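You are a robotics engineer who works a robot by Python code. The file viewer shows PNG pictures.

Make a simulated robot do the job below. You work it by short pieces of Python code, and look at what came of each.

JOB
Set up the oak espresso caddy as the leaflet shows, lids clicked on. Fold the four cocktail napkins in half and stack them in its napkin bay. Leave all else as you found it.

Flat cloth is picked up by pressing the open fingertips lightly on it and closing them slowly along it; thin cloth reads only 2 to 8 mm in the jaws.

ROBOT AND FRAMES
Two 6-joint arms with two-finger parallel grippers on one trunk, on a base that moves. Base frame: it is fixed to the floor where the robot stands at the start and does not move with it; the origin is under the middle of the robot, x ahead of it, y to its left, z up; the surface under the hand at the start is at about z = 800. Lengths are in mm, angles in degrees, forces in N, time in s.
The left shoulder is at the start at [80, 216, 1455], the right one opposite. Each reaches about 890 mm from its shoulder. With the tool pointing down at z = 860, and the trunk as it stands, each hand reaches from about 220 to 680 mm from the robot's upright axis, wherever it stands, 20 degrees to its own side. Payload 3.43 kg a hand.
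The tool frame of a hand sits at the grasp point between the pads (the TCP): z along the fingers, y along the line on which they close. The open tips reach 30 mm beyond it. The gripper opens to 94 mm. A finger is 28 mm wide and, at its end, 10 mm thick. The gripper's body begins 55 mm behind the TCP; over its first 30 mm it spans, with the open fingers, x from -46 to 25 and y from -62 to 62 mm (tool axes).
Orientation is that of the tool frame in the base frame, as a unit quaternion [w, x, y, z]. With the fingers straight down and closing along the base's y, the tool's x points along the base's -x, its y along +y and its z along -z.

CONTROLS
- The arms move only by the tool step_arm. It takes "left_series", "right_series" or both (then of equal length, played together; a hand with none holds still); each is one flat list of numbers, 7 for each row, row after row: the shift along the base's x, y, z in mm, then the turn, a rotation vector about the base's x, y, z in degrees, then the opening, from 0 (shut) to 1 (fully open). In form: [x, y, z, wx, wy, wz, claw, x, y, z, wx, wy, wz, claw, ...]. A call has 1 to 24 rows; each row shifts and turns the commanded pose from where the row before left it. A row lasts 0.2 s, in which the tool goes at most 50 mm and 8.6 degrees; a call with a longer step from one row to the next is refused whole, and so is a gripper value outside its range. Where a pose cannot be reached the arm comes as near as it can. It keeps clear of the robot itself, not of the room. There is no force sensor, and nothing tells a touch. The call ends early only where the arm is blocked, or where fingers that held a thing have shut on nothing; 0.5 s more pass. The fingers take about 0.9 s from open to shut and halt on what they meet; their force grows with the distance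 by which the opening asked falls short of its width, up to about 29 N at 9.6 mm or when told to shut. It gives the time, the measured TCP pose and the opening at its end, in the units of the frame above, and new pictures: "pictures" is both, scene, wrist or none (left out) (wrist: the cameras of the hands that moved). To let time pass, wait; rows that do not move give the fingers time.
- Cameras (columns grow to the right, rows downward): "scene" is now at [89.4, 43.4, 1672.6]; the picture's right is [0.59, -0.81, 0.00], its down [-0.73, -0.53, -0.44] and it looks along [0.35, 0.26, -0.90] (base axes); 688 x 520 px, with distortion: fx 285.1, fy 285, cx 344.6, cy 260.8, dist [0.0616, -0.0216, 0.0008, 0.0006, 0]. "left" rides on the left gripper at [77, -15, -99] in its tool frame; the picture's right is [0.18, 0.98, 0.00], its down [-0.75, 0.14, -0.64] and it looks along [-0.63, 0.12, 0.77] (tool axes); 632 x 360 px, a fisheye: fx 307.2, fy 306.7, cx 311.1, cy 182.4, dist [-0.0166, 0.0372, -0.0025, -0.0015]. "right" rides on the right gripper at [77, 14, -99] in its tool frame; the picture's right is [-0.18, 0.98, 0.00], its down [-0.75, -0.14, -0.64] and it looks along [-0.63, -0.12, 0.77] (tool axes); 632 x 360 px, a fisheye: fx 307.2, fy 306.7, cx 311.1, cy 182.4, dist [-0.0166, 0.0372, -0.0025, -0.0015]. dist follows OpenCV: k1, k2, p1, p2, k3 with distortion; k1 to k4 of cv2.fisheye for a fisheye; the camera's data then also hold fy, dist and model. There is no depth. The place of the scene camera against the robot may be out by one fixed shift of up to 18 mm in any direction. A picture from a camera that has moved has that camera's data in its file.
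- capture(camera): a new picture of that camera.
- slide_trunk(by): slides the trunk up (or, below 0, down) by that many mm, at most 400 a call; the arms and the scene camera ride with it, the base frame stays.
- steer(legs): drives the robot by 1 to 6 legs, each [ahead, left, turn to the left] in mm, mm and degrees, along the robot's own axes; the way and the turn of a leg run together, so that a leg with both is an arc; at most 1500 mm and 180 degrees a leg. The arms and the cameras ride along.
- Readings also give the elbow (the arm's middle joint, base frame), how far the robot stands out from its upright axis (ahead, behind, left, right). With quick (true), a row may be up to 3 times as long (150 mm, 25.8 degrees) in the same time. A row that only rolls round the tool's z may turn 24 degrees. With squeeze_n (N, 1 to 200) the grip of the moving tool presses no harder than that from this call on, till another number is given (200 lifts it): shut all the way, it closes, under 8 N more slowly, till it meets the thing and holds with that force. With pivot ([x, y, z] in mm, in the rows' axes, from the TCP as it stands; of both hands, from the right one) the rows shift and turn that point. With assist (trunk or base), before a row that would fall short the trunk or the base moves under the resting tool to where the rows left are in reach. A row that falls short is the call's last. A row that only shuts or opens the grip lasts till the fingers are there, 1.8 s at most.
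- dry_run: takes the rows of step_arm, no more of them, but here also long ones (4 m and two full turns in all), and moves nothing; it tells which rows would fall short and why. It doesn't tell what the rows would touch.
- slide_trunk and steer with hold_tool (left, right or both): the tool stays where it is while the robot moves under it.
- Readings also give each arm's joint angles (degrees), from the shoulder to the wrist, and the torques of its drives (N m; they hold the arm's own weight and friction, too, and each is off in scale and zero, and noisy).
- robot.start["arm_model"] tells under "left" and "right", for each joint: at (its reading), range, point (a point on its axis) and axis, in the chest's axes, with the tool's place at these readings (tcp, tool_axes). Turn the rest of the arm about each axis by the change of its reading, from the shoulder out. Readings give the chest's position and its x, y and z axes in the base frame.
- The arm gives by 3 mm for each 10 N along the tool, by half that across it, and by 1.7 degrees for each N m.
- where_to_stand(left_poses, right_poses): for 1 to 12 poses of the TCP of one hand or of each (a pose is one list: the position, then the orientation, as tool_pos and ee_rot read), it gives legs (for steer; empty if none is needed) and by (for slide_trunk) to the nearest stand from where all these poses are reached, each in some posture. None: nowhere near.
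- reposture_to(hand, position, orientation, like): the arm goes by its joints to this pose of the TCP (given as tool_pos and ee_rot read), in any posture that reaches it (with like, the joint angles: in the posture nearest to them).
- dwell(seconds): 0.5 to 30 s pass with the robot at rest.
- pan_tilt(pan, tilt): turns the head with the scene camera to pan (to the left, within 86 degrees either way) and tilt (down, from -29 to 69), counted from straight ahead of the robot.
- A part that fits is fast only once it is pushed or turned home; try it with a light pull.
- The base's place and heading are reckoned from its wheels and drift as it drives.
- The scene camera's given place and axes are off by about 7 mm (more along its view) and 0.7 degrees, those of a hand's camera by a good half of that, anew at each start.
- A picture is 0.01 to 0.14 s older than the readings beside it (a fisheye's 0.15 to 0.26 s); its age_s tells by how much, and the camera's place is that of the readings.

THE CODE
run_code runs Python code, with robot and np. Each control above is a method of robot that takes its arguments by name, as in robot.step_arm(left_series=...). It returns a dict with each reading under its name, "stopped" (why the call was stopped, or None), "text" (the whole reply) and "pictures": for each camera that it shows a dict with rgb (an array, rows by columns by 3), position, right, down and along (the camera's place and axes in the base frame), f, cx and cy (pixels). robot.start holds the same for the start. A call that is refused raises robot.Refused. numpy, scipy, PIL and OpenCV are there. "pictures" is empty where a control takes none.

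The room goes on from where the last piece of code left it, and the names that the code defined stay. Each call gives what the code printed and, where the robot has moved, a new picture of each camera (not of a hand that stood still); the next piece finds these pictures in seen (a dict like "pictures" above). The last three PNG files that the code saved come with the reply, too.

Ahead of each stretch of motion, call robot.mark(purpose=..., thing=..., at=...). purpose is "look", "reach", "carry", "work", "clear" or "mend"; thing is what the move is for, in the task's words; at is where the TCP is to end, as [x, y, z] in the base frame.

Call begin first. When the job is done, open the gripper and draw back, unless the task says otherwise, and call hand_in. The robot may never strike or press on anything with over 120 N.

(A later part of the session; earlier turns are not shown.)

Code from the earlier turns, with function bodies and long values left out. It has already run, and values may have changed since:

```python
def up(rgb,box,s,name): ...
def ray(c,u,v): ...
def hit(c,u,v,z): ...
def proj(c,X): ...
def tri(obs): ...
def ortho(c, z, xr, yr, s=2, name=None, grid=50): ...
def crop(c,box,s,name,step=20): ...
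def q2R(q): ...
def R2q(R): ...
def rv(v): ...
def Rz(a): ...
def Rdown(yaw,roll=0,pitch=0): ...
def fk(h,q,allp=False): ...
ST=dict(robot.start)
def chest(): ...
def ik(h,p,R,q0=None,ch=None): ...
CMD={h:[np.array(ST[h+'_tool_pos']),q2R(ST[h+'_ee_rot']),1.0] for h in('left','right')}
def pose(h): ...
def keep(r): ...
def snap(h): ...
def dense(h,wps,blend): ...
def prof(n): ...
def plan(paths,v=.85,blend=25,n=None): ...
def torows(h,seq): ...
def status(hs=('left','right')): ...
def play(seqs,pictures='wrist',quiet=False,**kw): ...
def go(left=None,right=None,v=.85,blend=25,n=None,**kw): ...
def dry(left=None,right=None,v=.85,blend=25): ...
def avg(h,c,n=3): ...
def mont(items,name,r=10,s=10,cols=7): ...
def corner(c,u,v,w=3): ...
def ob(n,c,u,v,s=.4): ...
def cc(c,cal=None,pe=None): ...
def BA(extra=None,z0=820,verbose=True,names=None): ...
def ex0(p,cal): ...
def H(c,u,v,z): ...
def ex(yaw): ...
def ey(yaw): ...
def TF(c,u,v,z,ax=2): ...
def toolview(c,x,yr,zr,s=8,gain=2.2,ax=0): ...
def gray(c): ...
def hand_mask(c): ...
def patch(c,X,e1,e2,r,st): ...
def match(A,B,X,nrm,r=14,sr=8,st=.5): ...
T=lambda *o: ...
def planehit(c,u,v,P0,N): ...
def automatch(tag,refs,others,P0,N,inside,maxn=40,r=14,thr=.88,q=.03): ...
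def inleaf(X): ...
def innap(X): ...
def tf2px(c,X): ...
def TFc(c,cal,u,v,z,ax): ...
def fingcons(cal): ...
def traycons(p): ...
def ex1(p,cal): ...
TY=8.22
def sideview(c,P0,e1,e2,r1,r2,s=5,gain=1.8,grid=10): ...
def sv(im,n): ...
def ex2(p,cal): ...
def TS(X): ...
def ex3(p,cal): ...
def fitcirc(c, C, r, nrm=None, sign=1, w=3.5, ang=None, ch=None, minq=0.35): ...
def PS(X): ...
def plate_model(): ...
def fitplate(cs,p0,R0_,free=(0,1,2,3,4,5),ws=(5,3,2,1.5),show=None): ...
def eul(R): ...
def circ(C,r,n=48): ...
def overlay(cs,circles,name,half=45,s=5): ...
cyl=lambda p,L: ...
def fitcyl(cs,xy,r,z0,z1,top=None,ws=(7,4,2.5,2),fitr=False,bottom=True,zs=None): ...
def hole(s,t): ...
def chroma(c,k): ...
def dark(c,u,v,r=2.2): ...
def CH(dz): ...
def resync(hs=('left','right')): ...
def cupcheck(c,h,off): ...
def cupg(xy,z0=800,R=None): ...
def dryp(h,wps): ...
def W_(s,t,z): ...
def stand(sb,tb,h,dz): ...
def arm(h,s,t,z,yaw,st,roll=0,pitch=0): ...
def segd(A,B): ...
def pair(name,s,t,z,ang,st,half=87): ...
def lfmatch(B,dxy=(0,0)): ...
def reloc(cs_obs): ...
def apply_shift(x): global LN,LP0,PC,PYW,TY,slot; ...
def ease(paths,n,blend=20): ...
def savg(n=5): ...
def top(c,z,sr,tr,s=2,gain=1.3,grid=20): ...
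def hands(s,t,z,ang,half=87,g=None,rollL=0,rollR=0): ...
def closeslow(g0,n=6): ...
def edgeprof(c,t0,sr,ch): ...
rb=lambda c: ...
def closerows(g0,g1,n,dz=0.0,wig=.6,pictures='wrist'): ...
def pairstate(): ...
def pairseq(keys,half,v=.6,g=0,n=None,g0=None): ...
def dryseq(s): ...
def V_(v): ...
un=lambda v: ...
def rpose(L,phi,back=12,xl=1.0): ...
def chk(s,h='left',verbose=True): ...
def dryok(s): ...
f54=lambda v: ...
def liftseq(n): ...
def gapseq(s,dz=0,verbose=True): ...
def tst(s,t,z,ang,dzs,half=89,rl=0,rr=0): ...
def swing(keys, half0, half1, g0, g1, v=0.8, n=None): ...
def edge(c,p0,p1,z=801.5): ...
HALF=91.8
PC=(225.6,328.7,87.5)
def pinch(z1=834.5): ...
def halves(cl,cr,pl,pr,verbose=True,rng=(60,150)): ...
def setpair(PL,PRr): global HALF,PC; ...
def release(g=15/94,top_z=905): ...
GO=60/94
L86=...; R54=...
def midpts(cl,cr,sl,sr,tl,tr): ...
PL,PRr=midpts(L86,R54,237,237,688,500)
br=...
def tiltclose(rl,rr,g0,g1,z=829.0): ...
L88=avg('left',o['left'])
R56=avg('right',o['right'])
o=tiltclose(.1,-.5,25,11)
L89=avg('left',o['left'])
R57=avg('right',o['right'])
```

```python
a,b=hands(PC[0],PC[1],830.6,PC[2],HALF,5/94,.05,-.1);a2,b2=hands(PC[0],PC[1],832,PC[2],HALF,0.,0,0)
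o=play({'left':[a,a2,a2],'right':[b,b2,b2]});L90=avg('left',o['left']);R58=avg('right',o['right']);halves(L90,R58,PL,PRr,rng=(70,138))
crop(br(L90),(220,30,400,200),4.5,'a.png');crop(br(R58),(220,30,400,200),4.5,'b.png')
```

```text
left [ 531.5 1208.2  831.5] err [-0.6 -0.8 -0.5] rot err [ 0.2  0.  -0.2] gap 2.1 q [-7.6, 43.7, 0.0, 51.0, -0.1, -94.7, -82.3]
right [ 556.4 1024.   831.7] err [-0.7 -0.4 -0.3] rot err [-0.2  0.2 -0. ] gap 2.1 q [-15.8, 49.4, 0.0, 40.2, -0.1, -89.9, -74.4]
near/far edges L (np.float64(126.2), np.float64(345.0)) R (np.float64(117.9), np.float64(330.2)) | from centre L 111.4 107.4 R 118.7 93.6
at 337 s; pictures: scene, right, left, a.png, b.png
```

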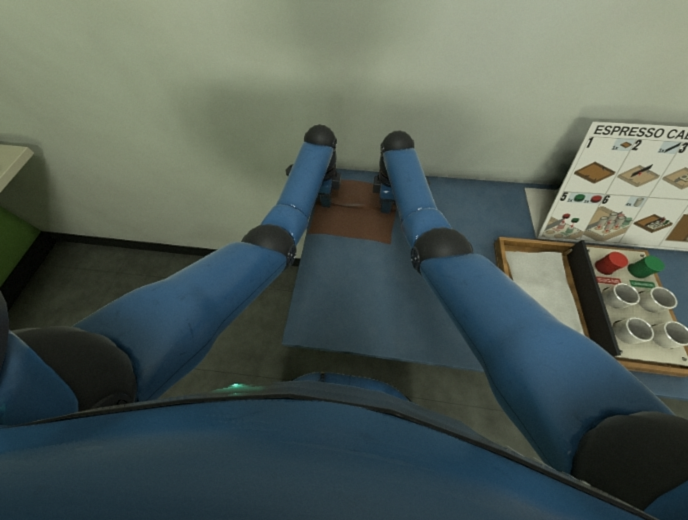

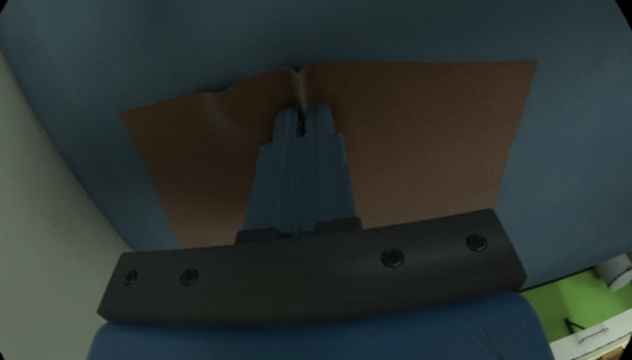

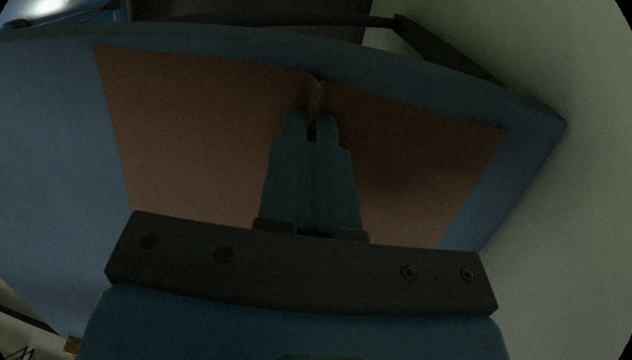

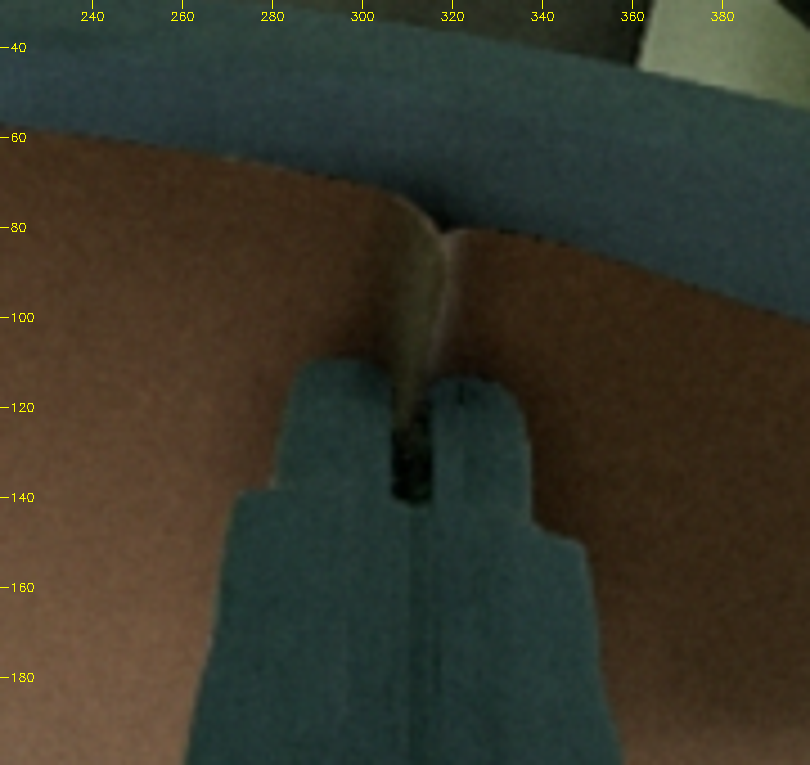

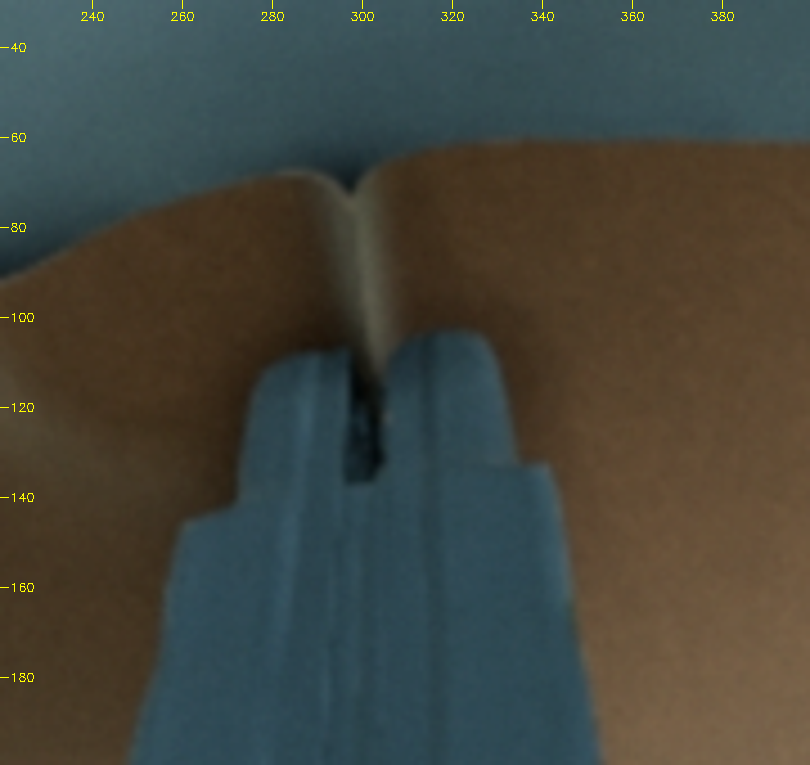

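```python
robot.mark(purpose='work',thing='fold the brown napkin',at=[float(x) for x in W_(237,501,980)])
r=robot.slide_trunk(by=148);keep(r);resync();status()
L91=avg('left',snap('left'));R59=avg('right',snap('right'))
crop(br(L91),(160,0,460,240),3,'a.png');crop(br(R59),(160,0,460,240),3,'b.png')
S22=savg();crop(br(S22),(280,150,440,280),6,'c.png')
```

```text
left [ 531.5 1208.5  978.8] err [0. 0. 0.] rot err [ 0.2  0.  -0.2] gap 2.1 q [-7.5, 43.7, 0.0, 50.7, -0.1, -94.5, -82.4]
right [ 556.5 1023.9  979.1] err [0. 0. 0.] rot err [-0.3  0.2 -0. ] gap 2.1 q [-15.8, 49.4, 0.0, 40.0, -0.1, -89.6, -74.4]
at 340 s; pictures: scene, right, left, a.png, b.png, c.png
```

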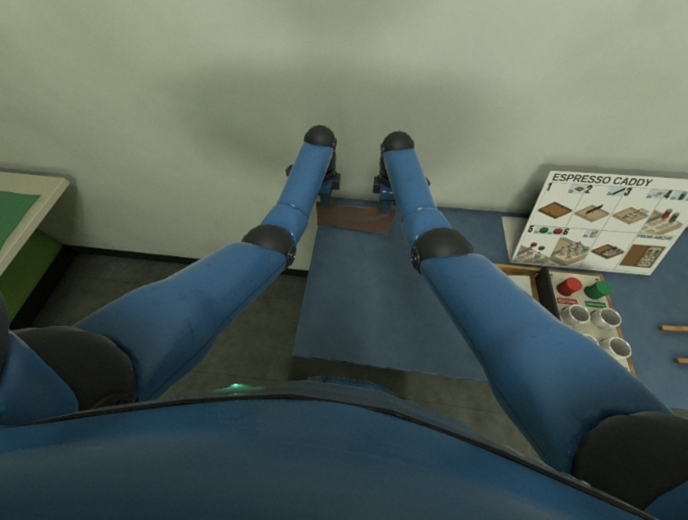

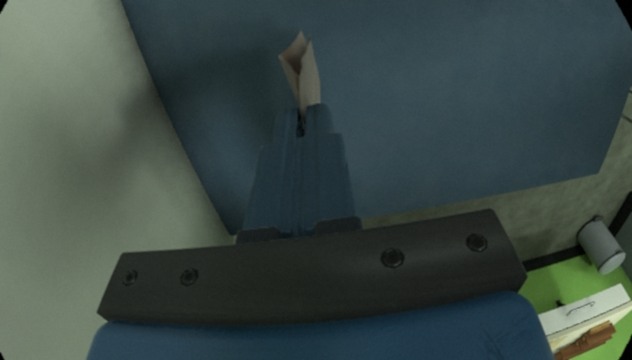

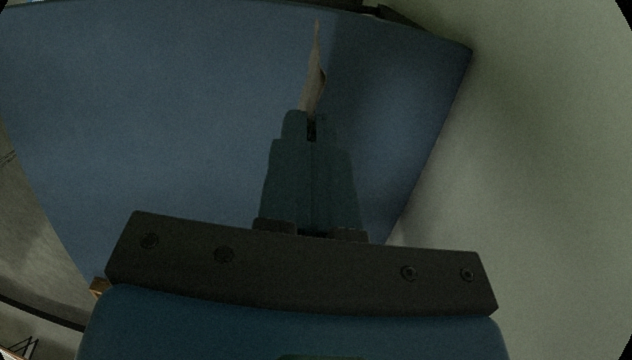

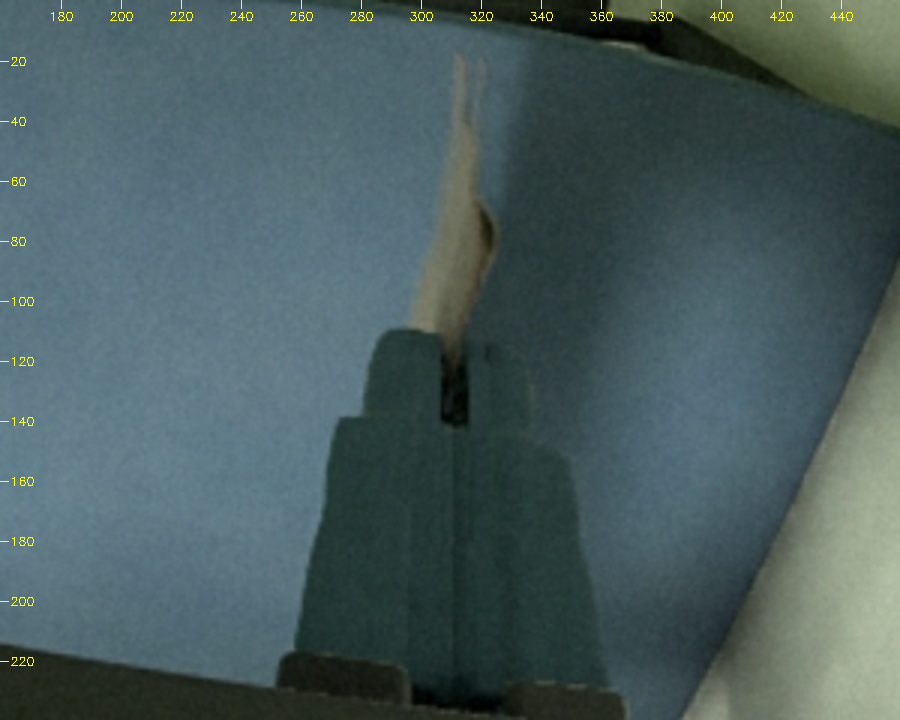

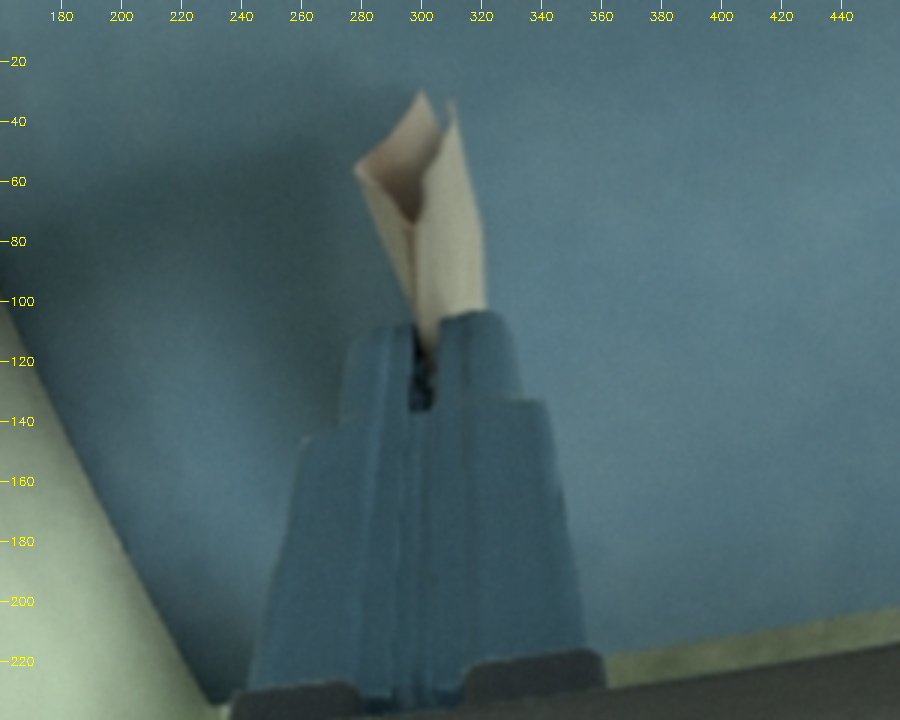

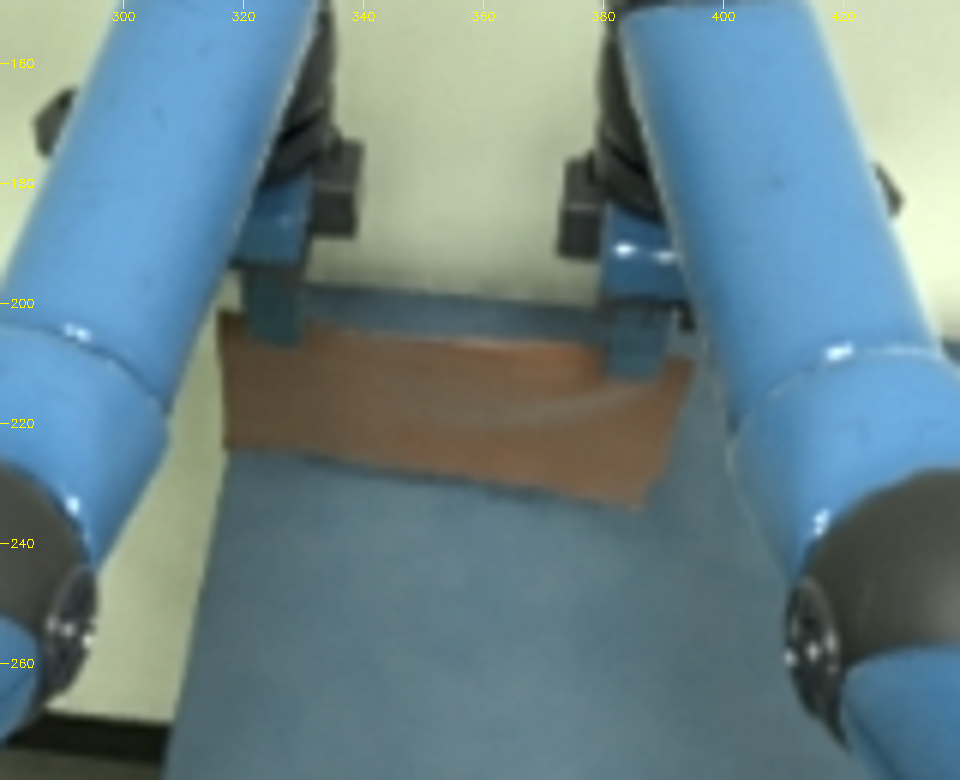

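```python
st,hf=pairstate();hf0=hf;print(st,hf)
sB=pairseq([st,(110,610,970,58,0,0),(25,605,960,25,0,3),(0,590,958,5,0,7)],hf0,v=.65)
print(gapseq(sB,verbose=False))
if dryok(sB):
    robot.mark(purpose='carry',thing='brown napkin',at=[float(x) for x in W_(-93,40,864)])
    o=play(sB,pictures=None)
    if not ST['stopped']:
        r=robot.steer(legs=[[3,-350,0]]);keep(r);print(r['stopped'],ST['robot x, y, heading'])
        for h in('left','right'): CMD[h][0],CMD[h][1]=pose(h)
        status();cp,cR=chest();print(TS(cp),np.degrees(np.arctan2(cR[1,0],cR[0,0]))-TY,pairstate())
        L92=avg('left',snap('left'));R60=avg('right',snap('right'))
        a=top(L92,833,(-170,190),(-10,300),1.9,1.4);b=top(R60,833,(-170,190),(-10,300),1.9,1.4)
        sv(np.hstack([a,b]),'a.png')
```

```text
[236.5 593.9 979.   89.7   0.    0. ] 93.14257887776145
101.15447141490013
17 rows: every row is in reach
left [ 401.7 1101.2  958.7] err [0.6 0.9 0.7] rot err [-0.1  0.1 -0.1] gap 2.1 q [-20.4, 21.1, 0.0, 85.6, 0.1, -106.8, -154.0]
right [ 219.9 1058.8  958.5] err [0.2 0.5 0.5] rot err [ 0.2  0.3 -0.1] gap 2.1 q [-39.5, 0.3, 0.0, 113.0, 6.5, -109.2, 36.4]
None [-64.1, 640.2, 7.7]
left [454.7 757.  958.2] err [0. 0. 0.] rot err [0. 0. 0.] gap 2.1 q [-20.6, 21.2, 0.0, 85.4, -0.2, -106.8, -153.9]
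right [273.  714.3 958.3] err [0. 0. 0.] rot err [0. 0. 0.] gap 2.1 q [-39.4, 0.2, 0.0, 113.0, 6.5, -109.2, 36.2]
[-431.4  206.7 1432.9] -0.4488227376255445 (array([  4.9, 242.2, 958.2,   5.2,   0. ,   0. ]), np.float64(93.32494307525721))
at 348 s; pictures: scene, right, left, a.png
```

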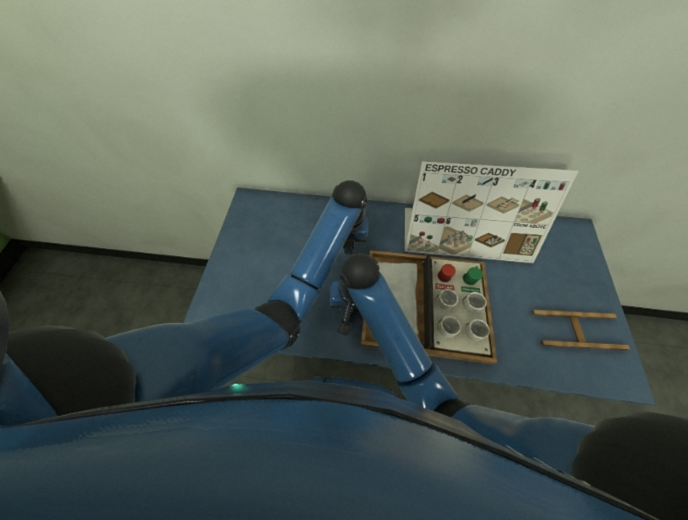

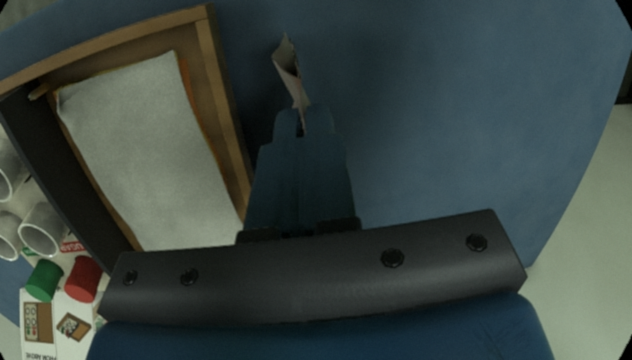

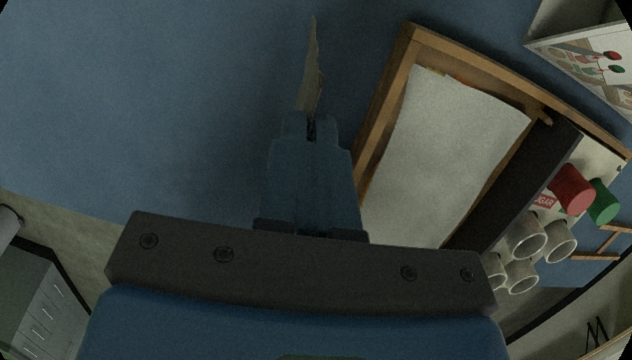

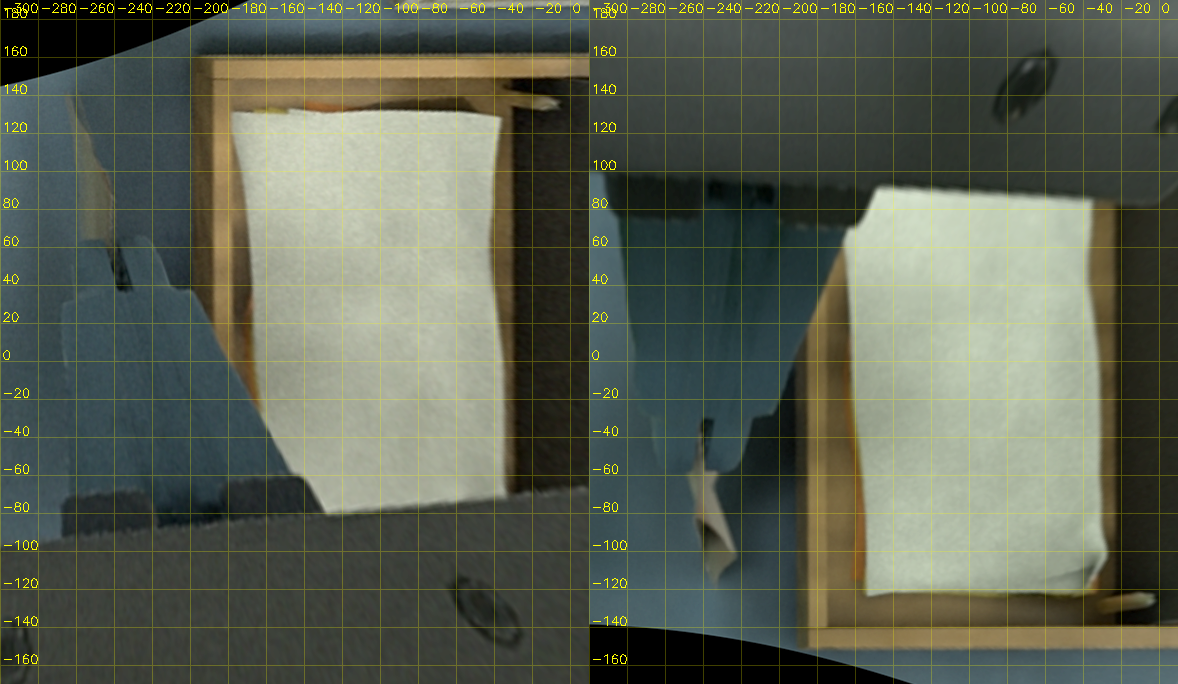

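```python
st,hf=pairstate();st[5]=7
sA=pairseq([st,(6,185,942,2,0,8),(6,113,921,0,0,8)],hf0,v=.55)
print(gapseq(sA,verbose=False))
if dryok(sA):
    robot.mark(purpose='carry',thing='brown napkin',at=[float(x) for x in W_(-87,37,864)])
    o=play(sA);L93=avg('left',o['left']);R61=avg('right',o['right'])
    a=top(L93,833,(-170,190),(-10,260),2.2,1.4);b=top(R61,833,(-170,190),(-10,260),2.2,1.4)
    sv(np.hstack([a,b]),'a.png')
    for uv in []: pass
```

```text
103.75074864168322
7 rows: every row is in reach
left [474.7 622.2 921.4] err [-0.5  1.3  0.4] rot err [-0.1 -0.   0.1] gap 2.1 q [-34.1, 32.4, 0.0, 60.5, 0.1, -92.9, -145.4]
right [290.8 595.6 920.9] err [ 0.1  0.8 -0.1] rot err [-0.1 -0.   0.1] gap 2.1 q [-19.7, -11.0, 0.0, 117.4, 7.7, -103.7, 21.1]
at 350 s; pictures: scene, right, left, a.png
```

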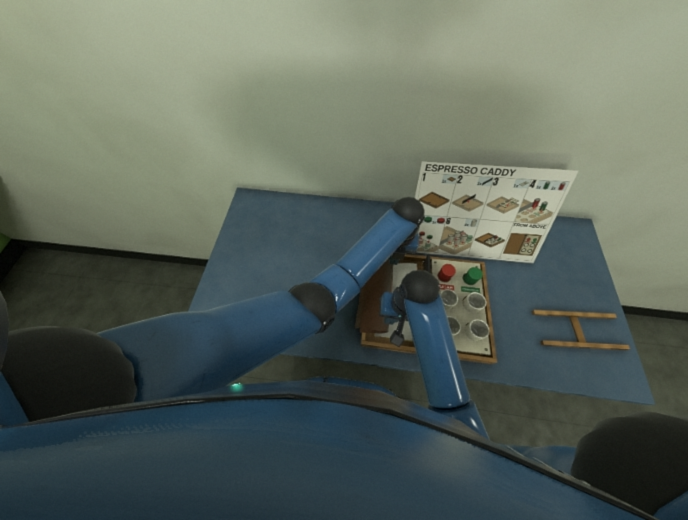

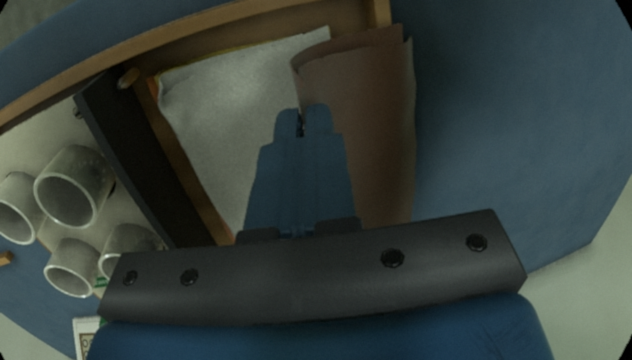

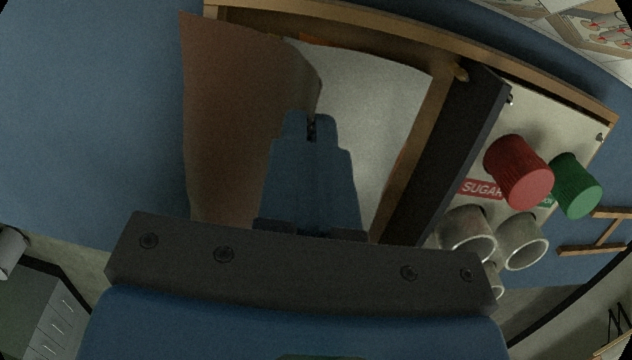

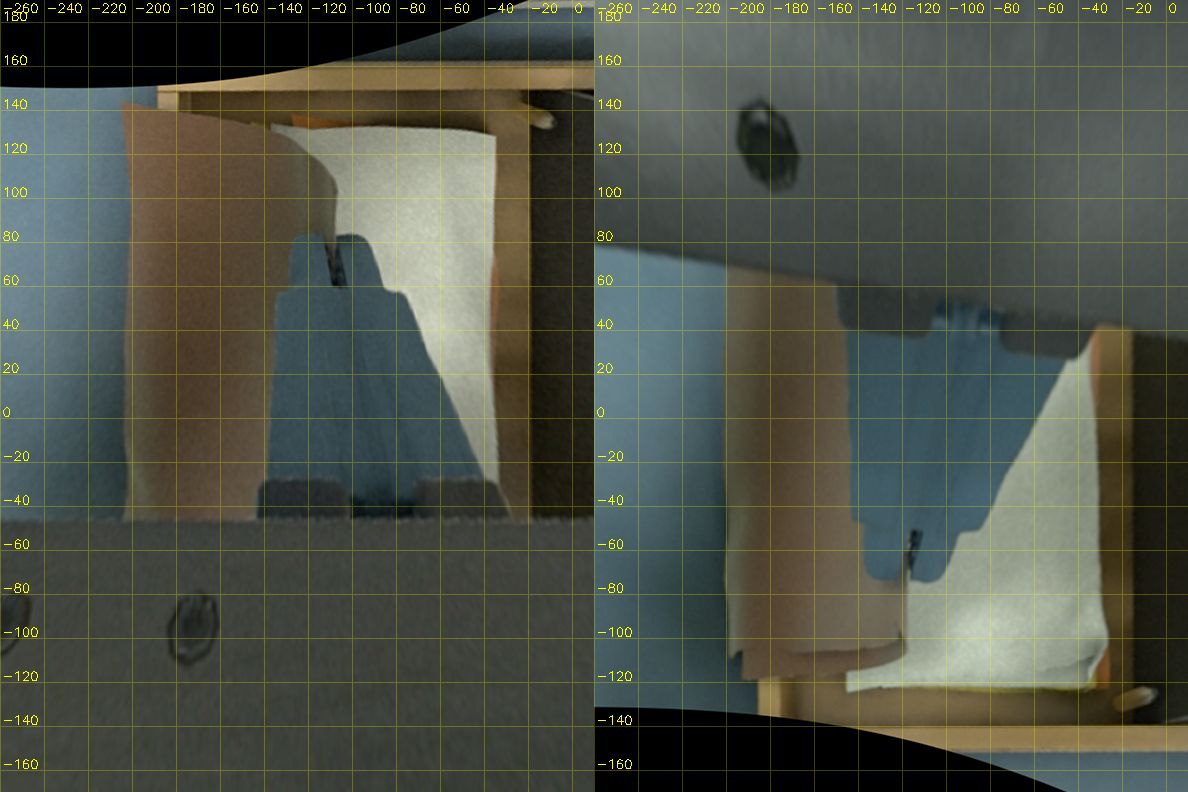

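```python
r=robot.slide_trunk(by=-43);keep(r);resync();status()
st,hf=pairstate();st[5]=8;print(st,hf)
sC=pairseq([st,(1,73,875,0,0,5),(0,36,863,0,0,2)],hf0,v=.3)
print(gapseq(sC,verbose=False))
if dryok(sC):
    o=play(sC);L94=avg('left',o['left']);R62=avg('right',o['right'])
    a=top(L94,826,(-160,160),(-10,200),2.8,1.6);b=top(R62,826,(-160,160),(-10,200),2.8,1.6)
    sv(np.hstack([a,b]),'a.png')
```

```text
left [474.7 621.9 878.5] err [0. 0. 0.] rot err [-0.2 -0.   0.1] gap 2.1 q [-34.1, 32.5, 0.0, 60.3, 0.2, -92.8, -145.4]
right [290.3 595.7 878.4] err [0. 0. 0.] rot err [-0.1 -0.   0.1] gap 2.1 q [-19.8, -11.0, 0.0, 117.4, 7.6, -103.6, 21.2]
[  5.7 114.  878.5   0.1   0.    8. ] 93.12598992762439
130.0451168103402
8 rows: every row is in reach
left [480.4 543.7 862.8] err [ 0.4 -0.1 -0.2] rot err [-0.2  0.1  0.1] gap 2.1 q [-40.7, 45.1, 0.0, 34.8, 0.2, -79.8, -138.9]
right [295.9 517.9 862.4] err [ 0.4  0.1 -0.6] rot err [-0.1  0.3  0.2] gap 2.1 q [-8.4, -14.3, 0.0, 117.7, 2.1, -103.3, 8.2]
at 354 s; pictures: scene, right, left, a.png
```

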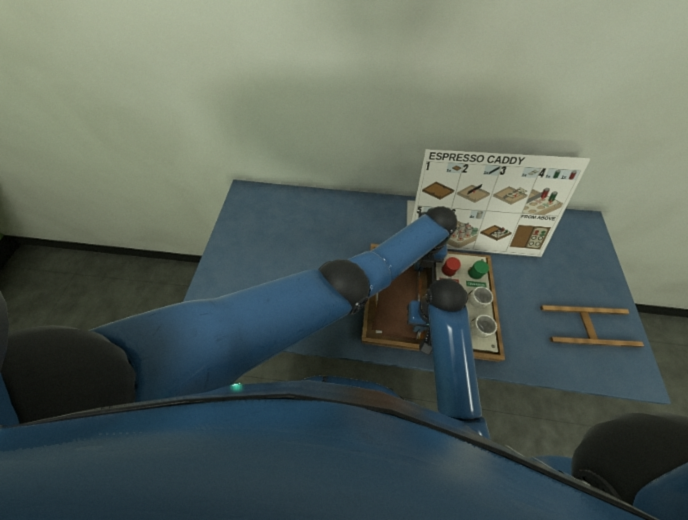

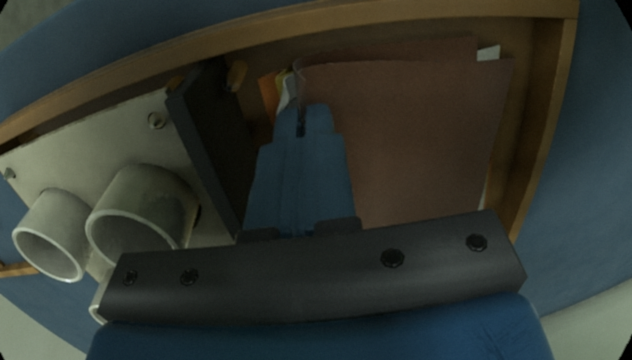

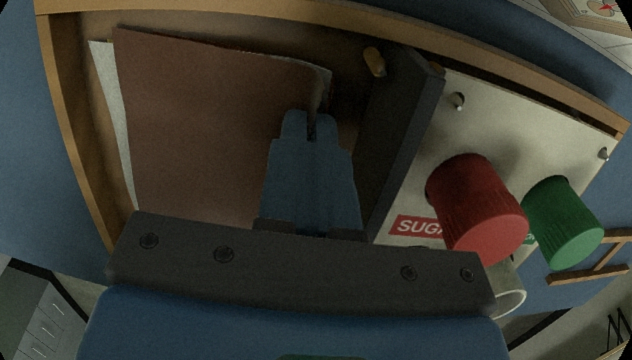

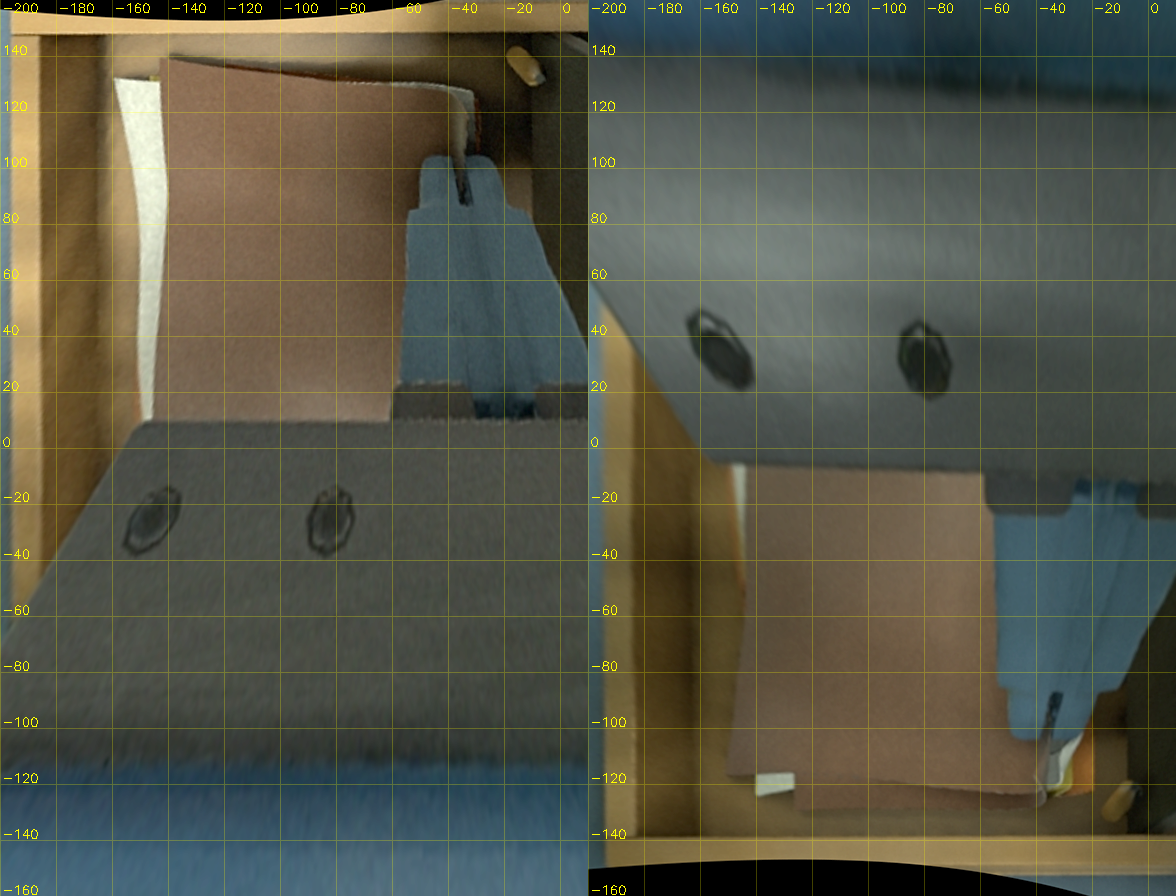

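```python
robot.mark(purpose='clear',thing='brown napkin',at=[float(x) for x in W_(-93,48,905)])
o=release(top_z=905);L95=avg('left',o['left']);R63=avg('right',o['right'])
a=top(L95,826,(-160,160),(-10,200),2.8,1.6);b=top(R63,826,(-160,160),(-10,200),2.8,1.6)
sv(np.hstack([a,b]),'a.png')
crop(br(L95),(40,0,440,240),2.6,'b.png');crop(br(R63),(160,0,560,240),2.6,'c.png')
```

```text
126.56235056375301
7 rows: every row is in reach
left [478.9 555.  904.9] err [ 0.6 -0.7 -0.1] rot err [-0.1  0.1  0.1] gap 15.1 q [-39.8, 40.4, 0.0, 51.2, 0.2, -91.6, -139.7]
right [293.9 529.8 904.4] err [ 0.   0.2 -0.6] rot err [ 0.1 -0.1  0.2] gap 15.1 q [-11.0, -13.0, 0.0, 124.3, 2.2, -110.6, 11.1]
at 357 s; pictures: scene, right, left, a.png, b.png, c.png
```

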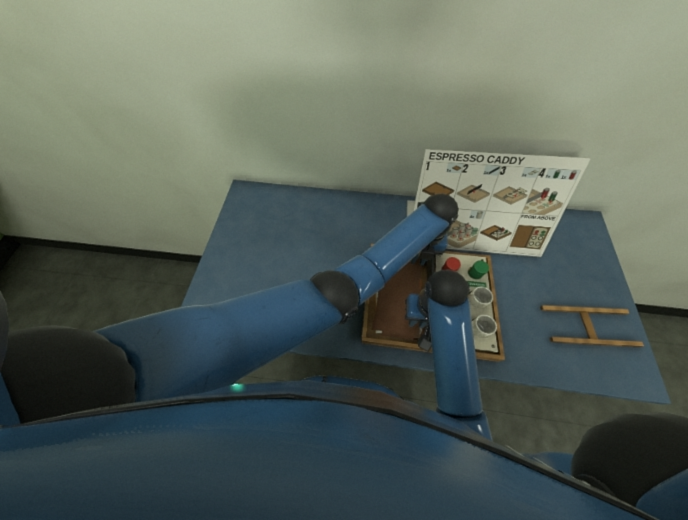

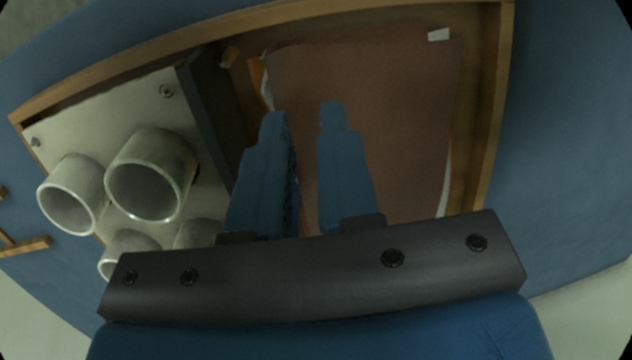

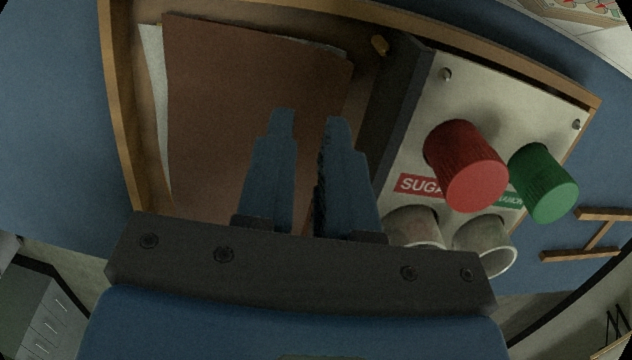

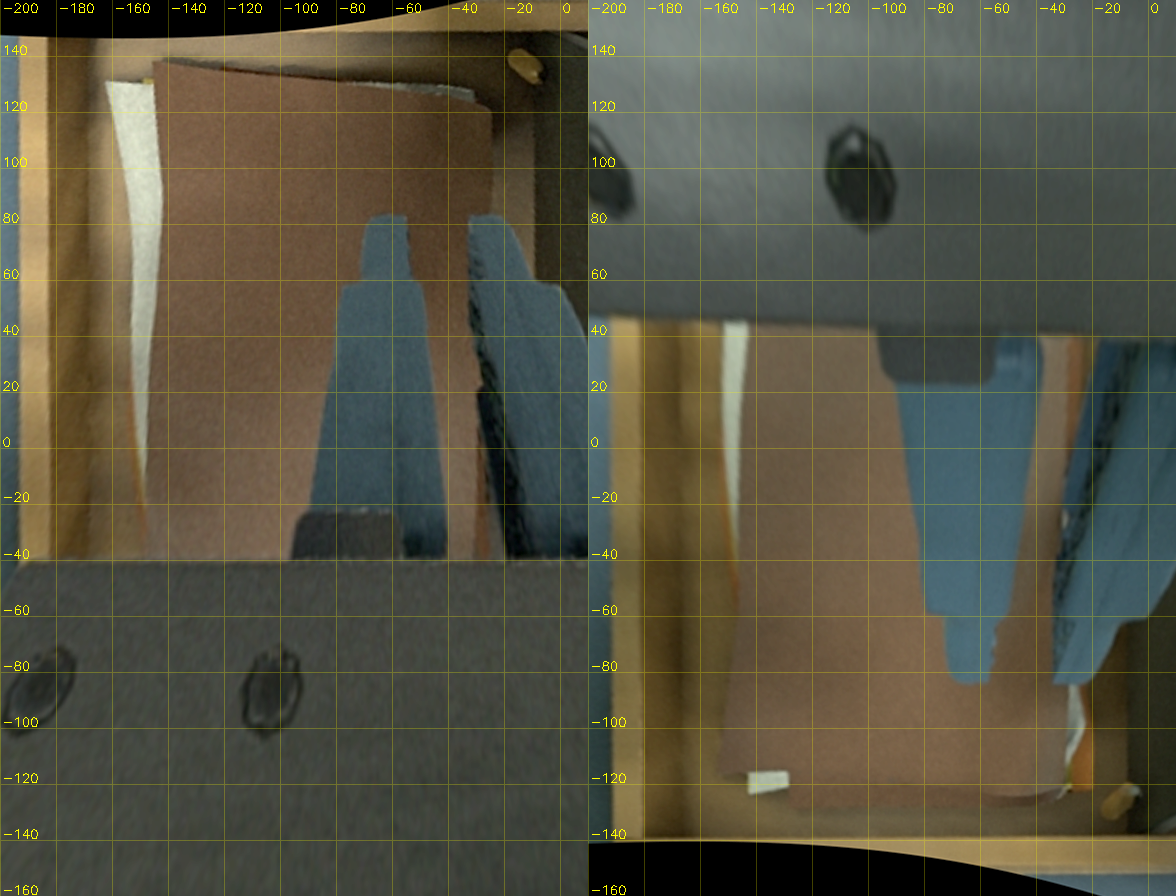

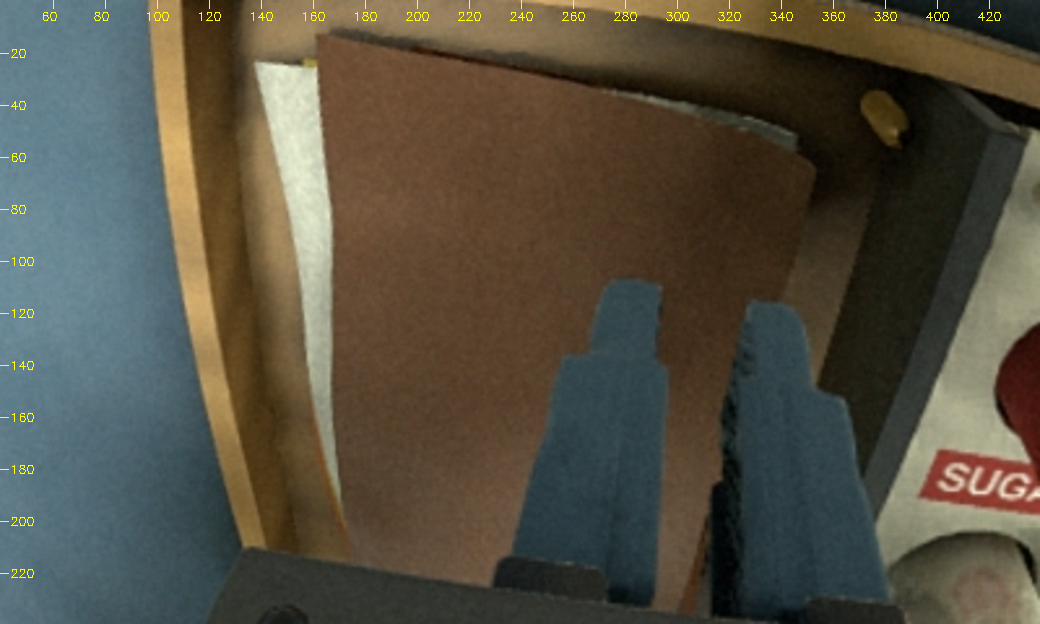

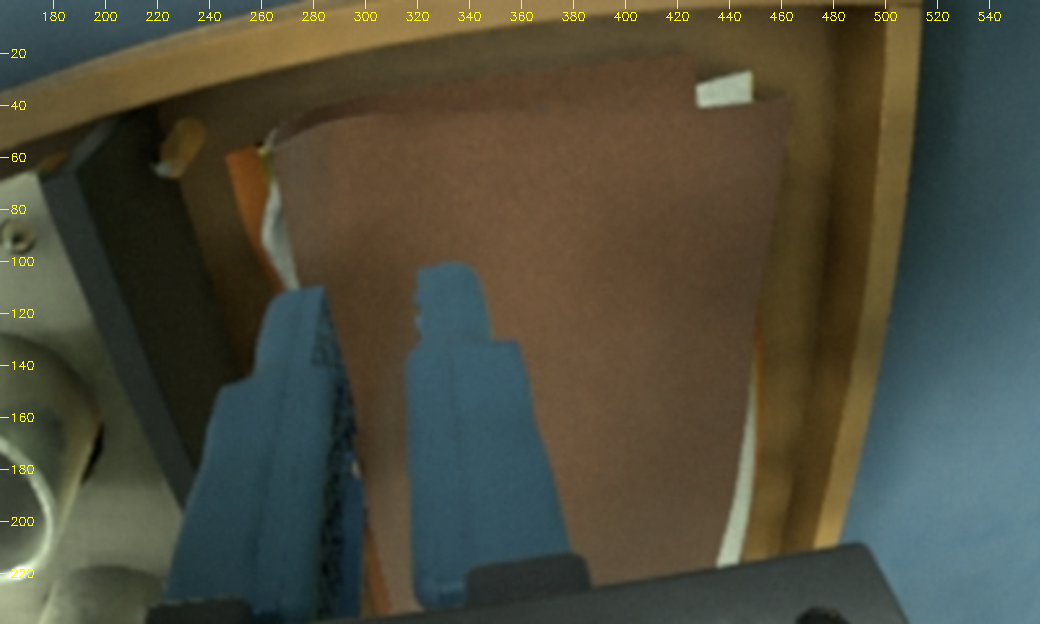

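```python
eL=(W_(-40,370,1000),Rdown(TY-135),1.0);eR=(W_(-100,-290,1000),Rdown(TY-10),1.0)
robot.mark(purpose='clear',thing='espresso caddy',at=[float(x) for x in eR[0]])
r=robot.slide_trunk(by=100);keep(r);resync()
s=plan({'left':[eL],'right':[eR]},.8)
print(gapseq(s,verbose=False))
if dryok(s):
    o=play(s);L96=avg('left',o['left']);R64=avg('right',o['right'])
    S23=savg();crop(br(S23) if False else S23,(330,150,640,400),3.6,'a.png')
```

```text
142.61199330141363
11 rows: every row is in reach
left [ 301.1  855.4 1001. ] err [-0.4 -0.5  1. ] rot err [ 0.1 -0.1 -0.1] gap 91.8 q [-9.5, -5.1, 0.0, 116.4, -0.1, -111.3, -125.1]
right [ 334.2  194.2 1000.9] err [-0.1  0.2  0.9] rot err [ 0.1 -0.1  0. ] gap 94.1 q [47.7, 4.9, 0.0, 105.2, 0.1, -110.1, -38.2]
at 361 s; pictures: scene, right, left, a.png
```

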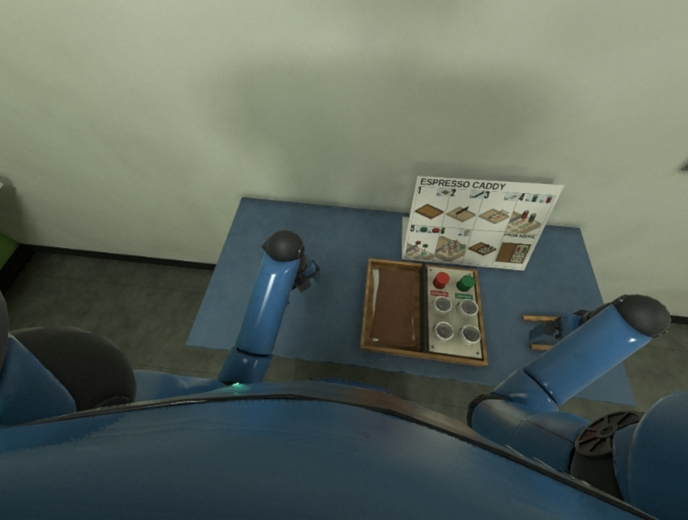

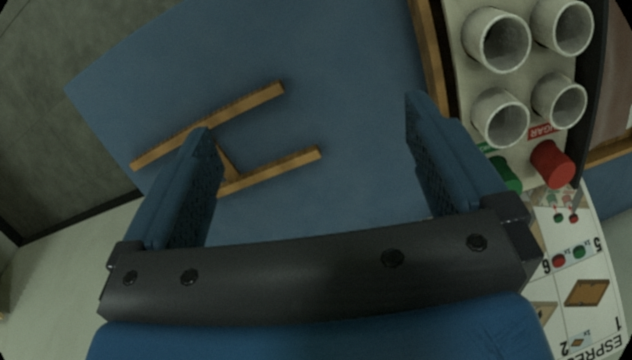

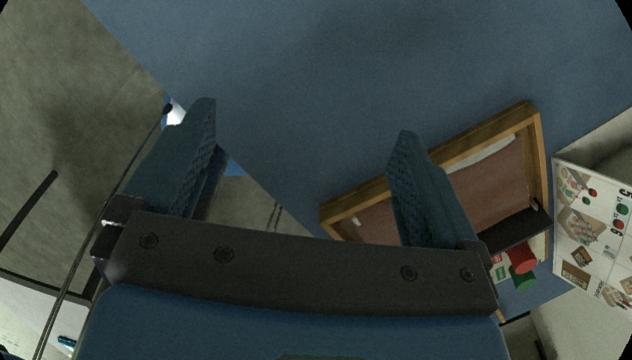

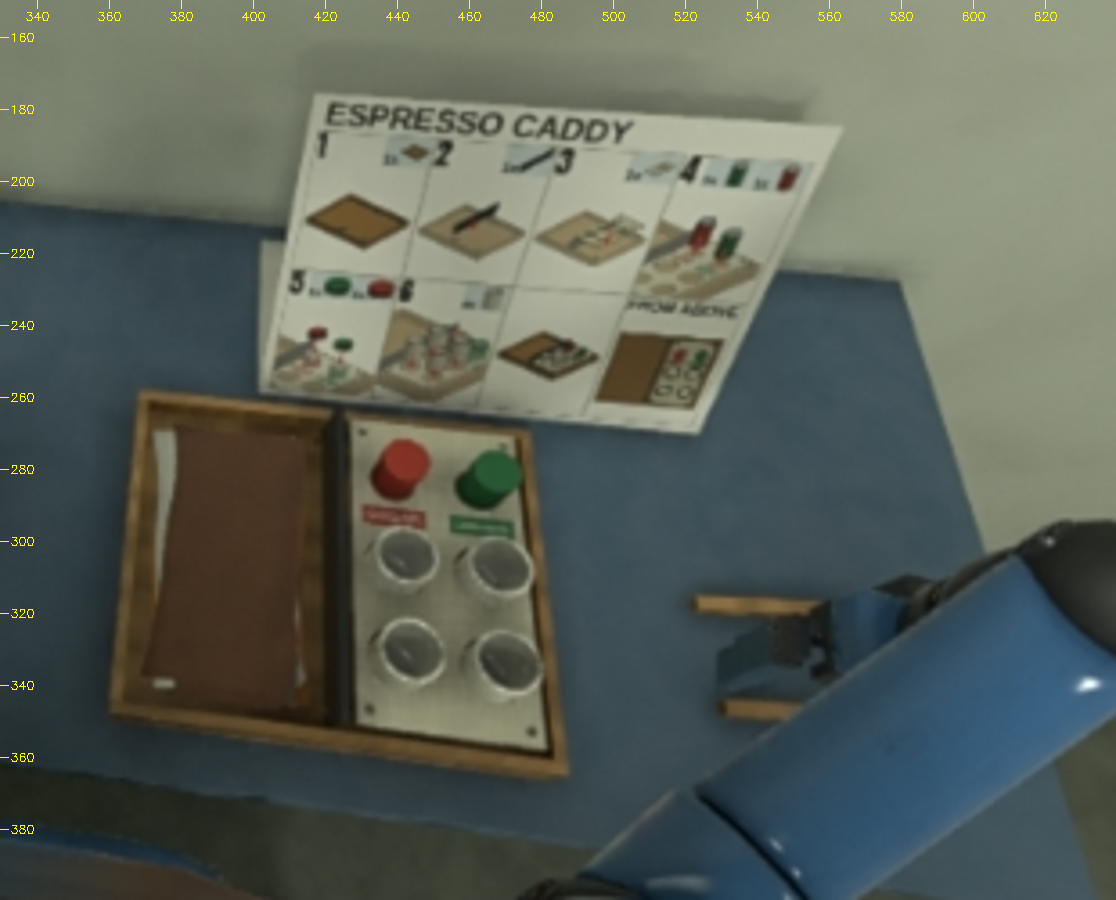

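Request:
hand_in()

```text
Handed in.
```

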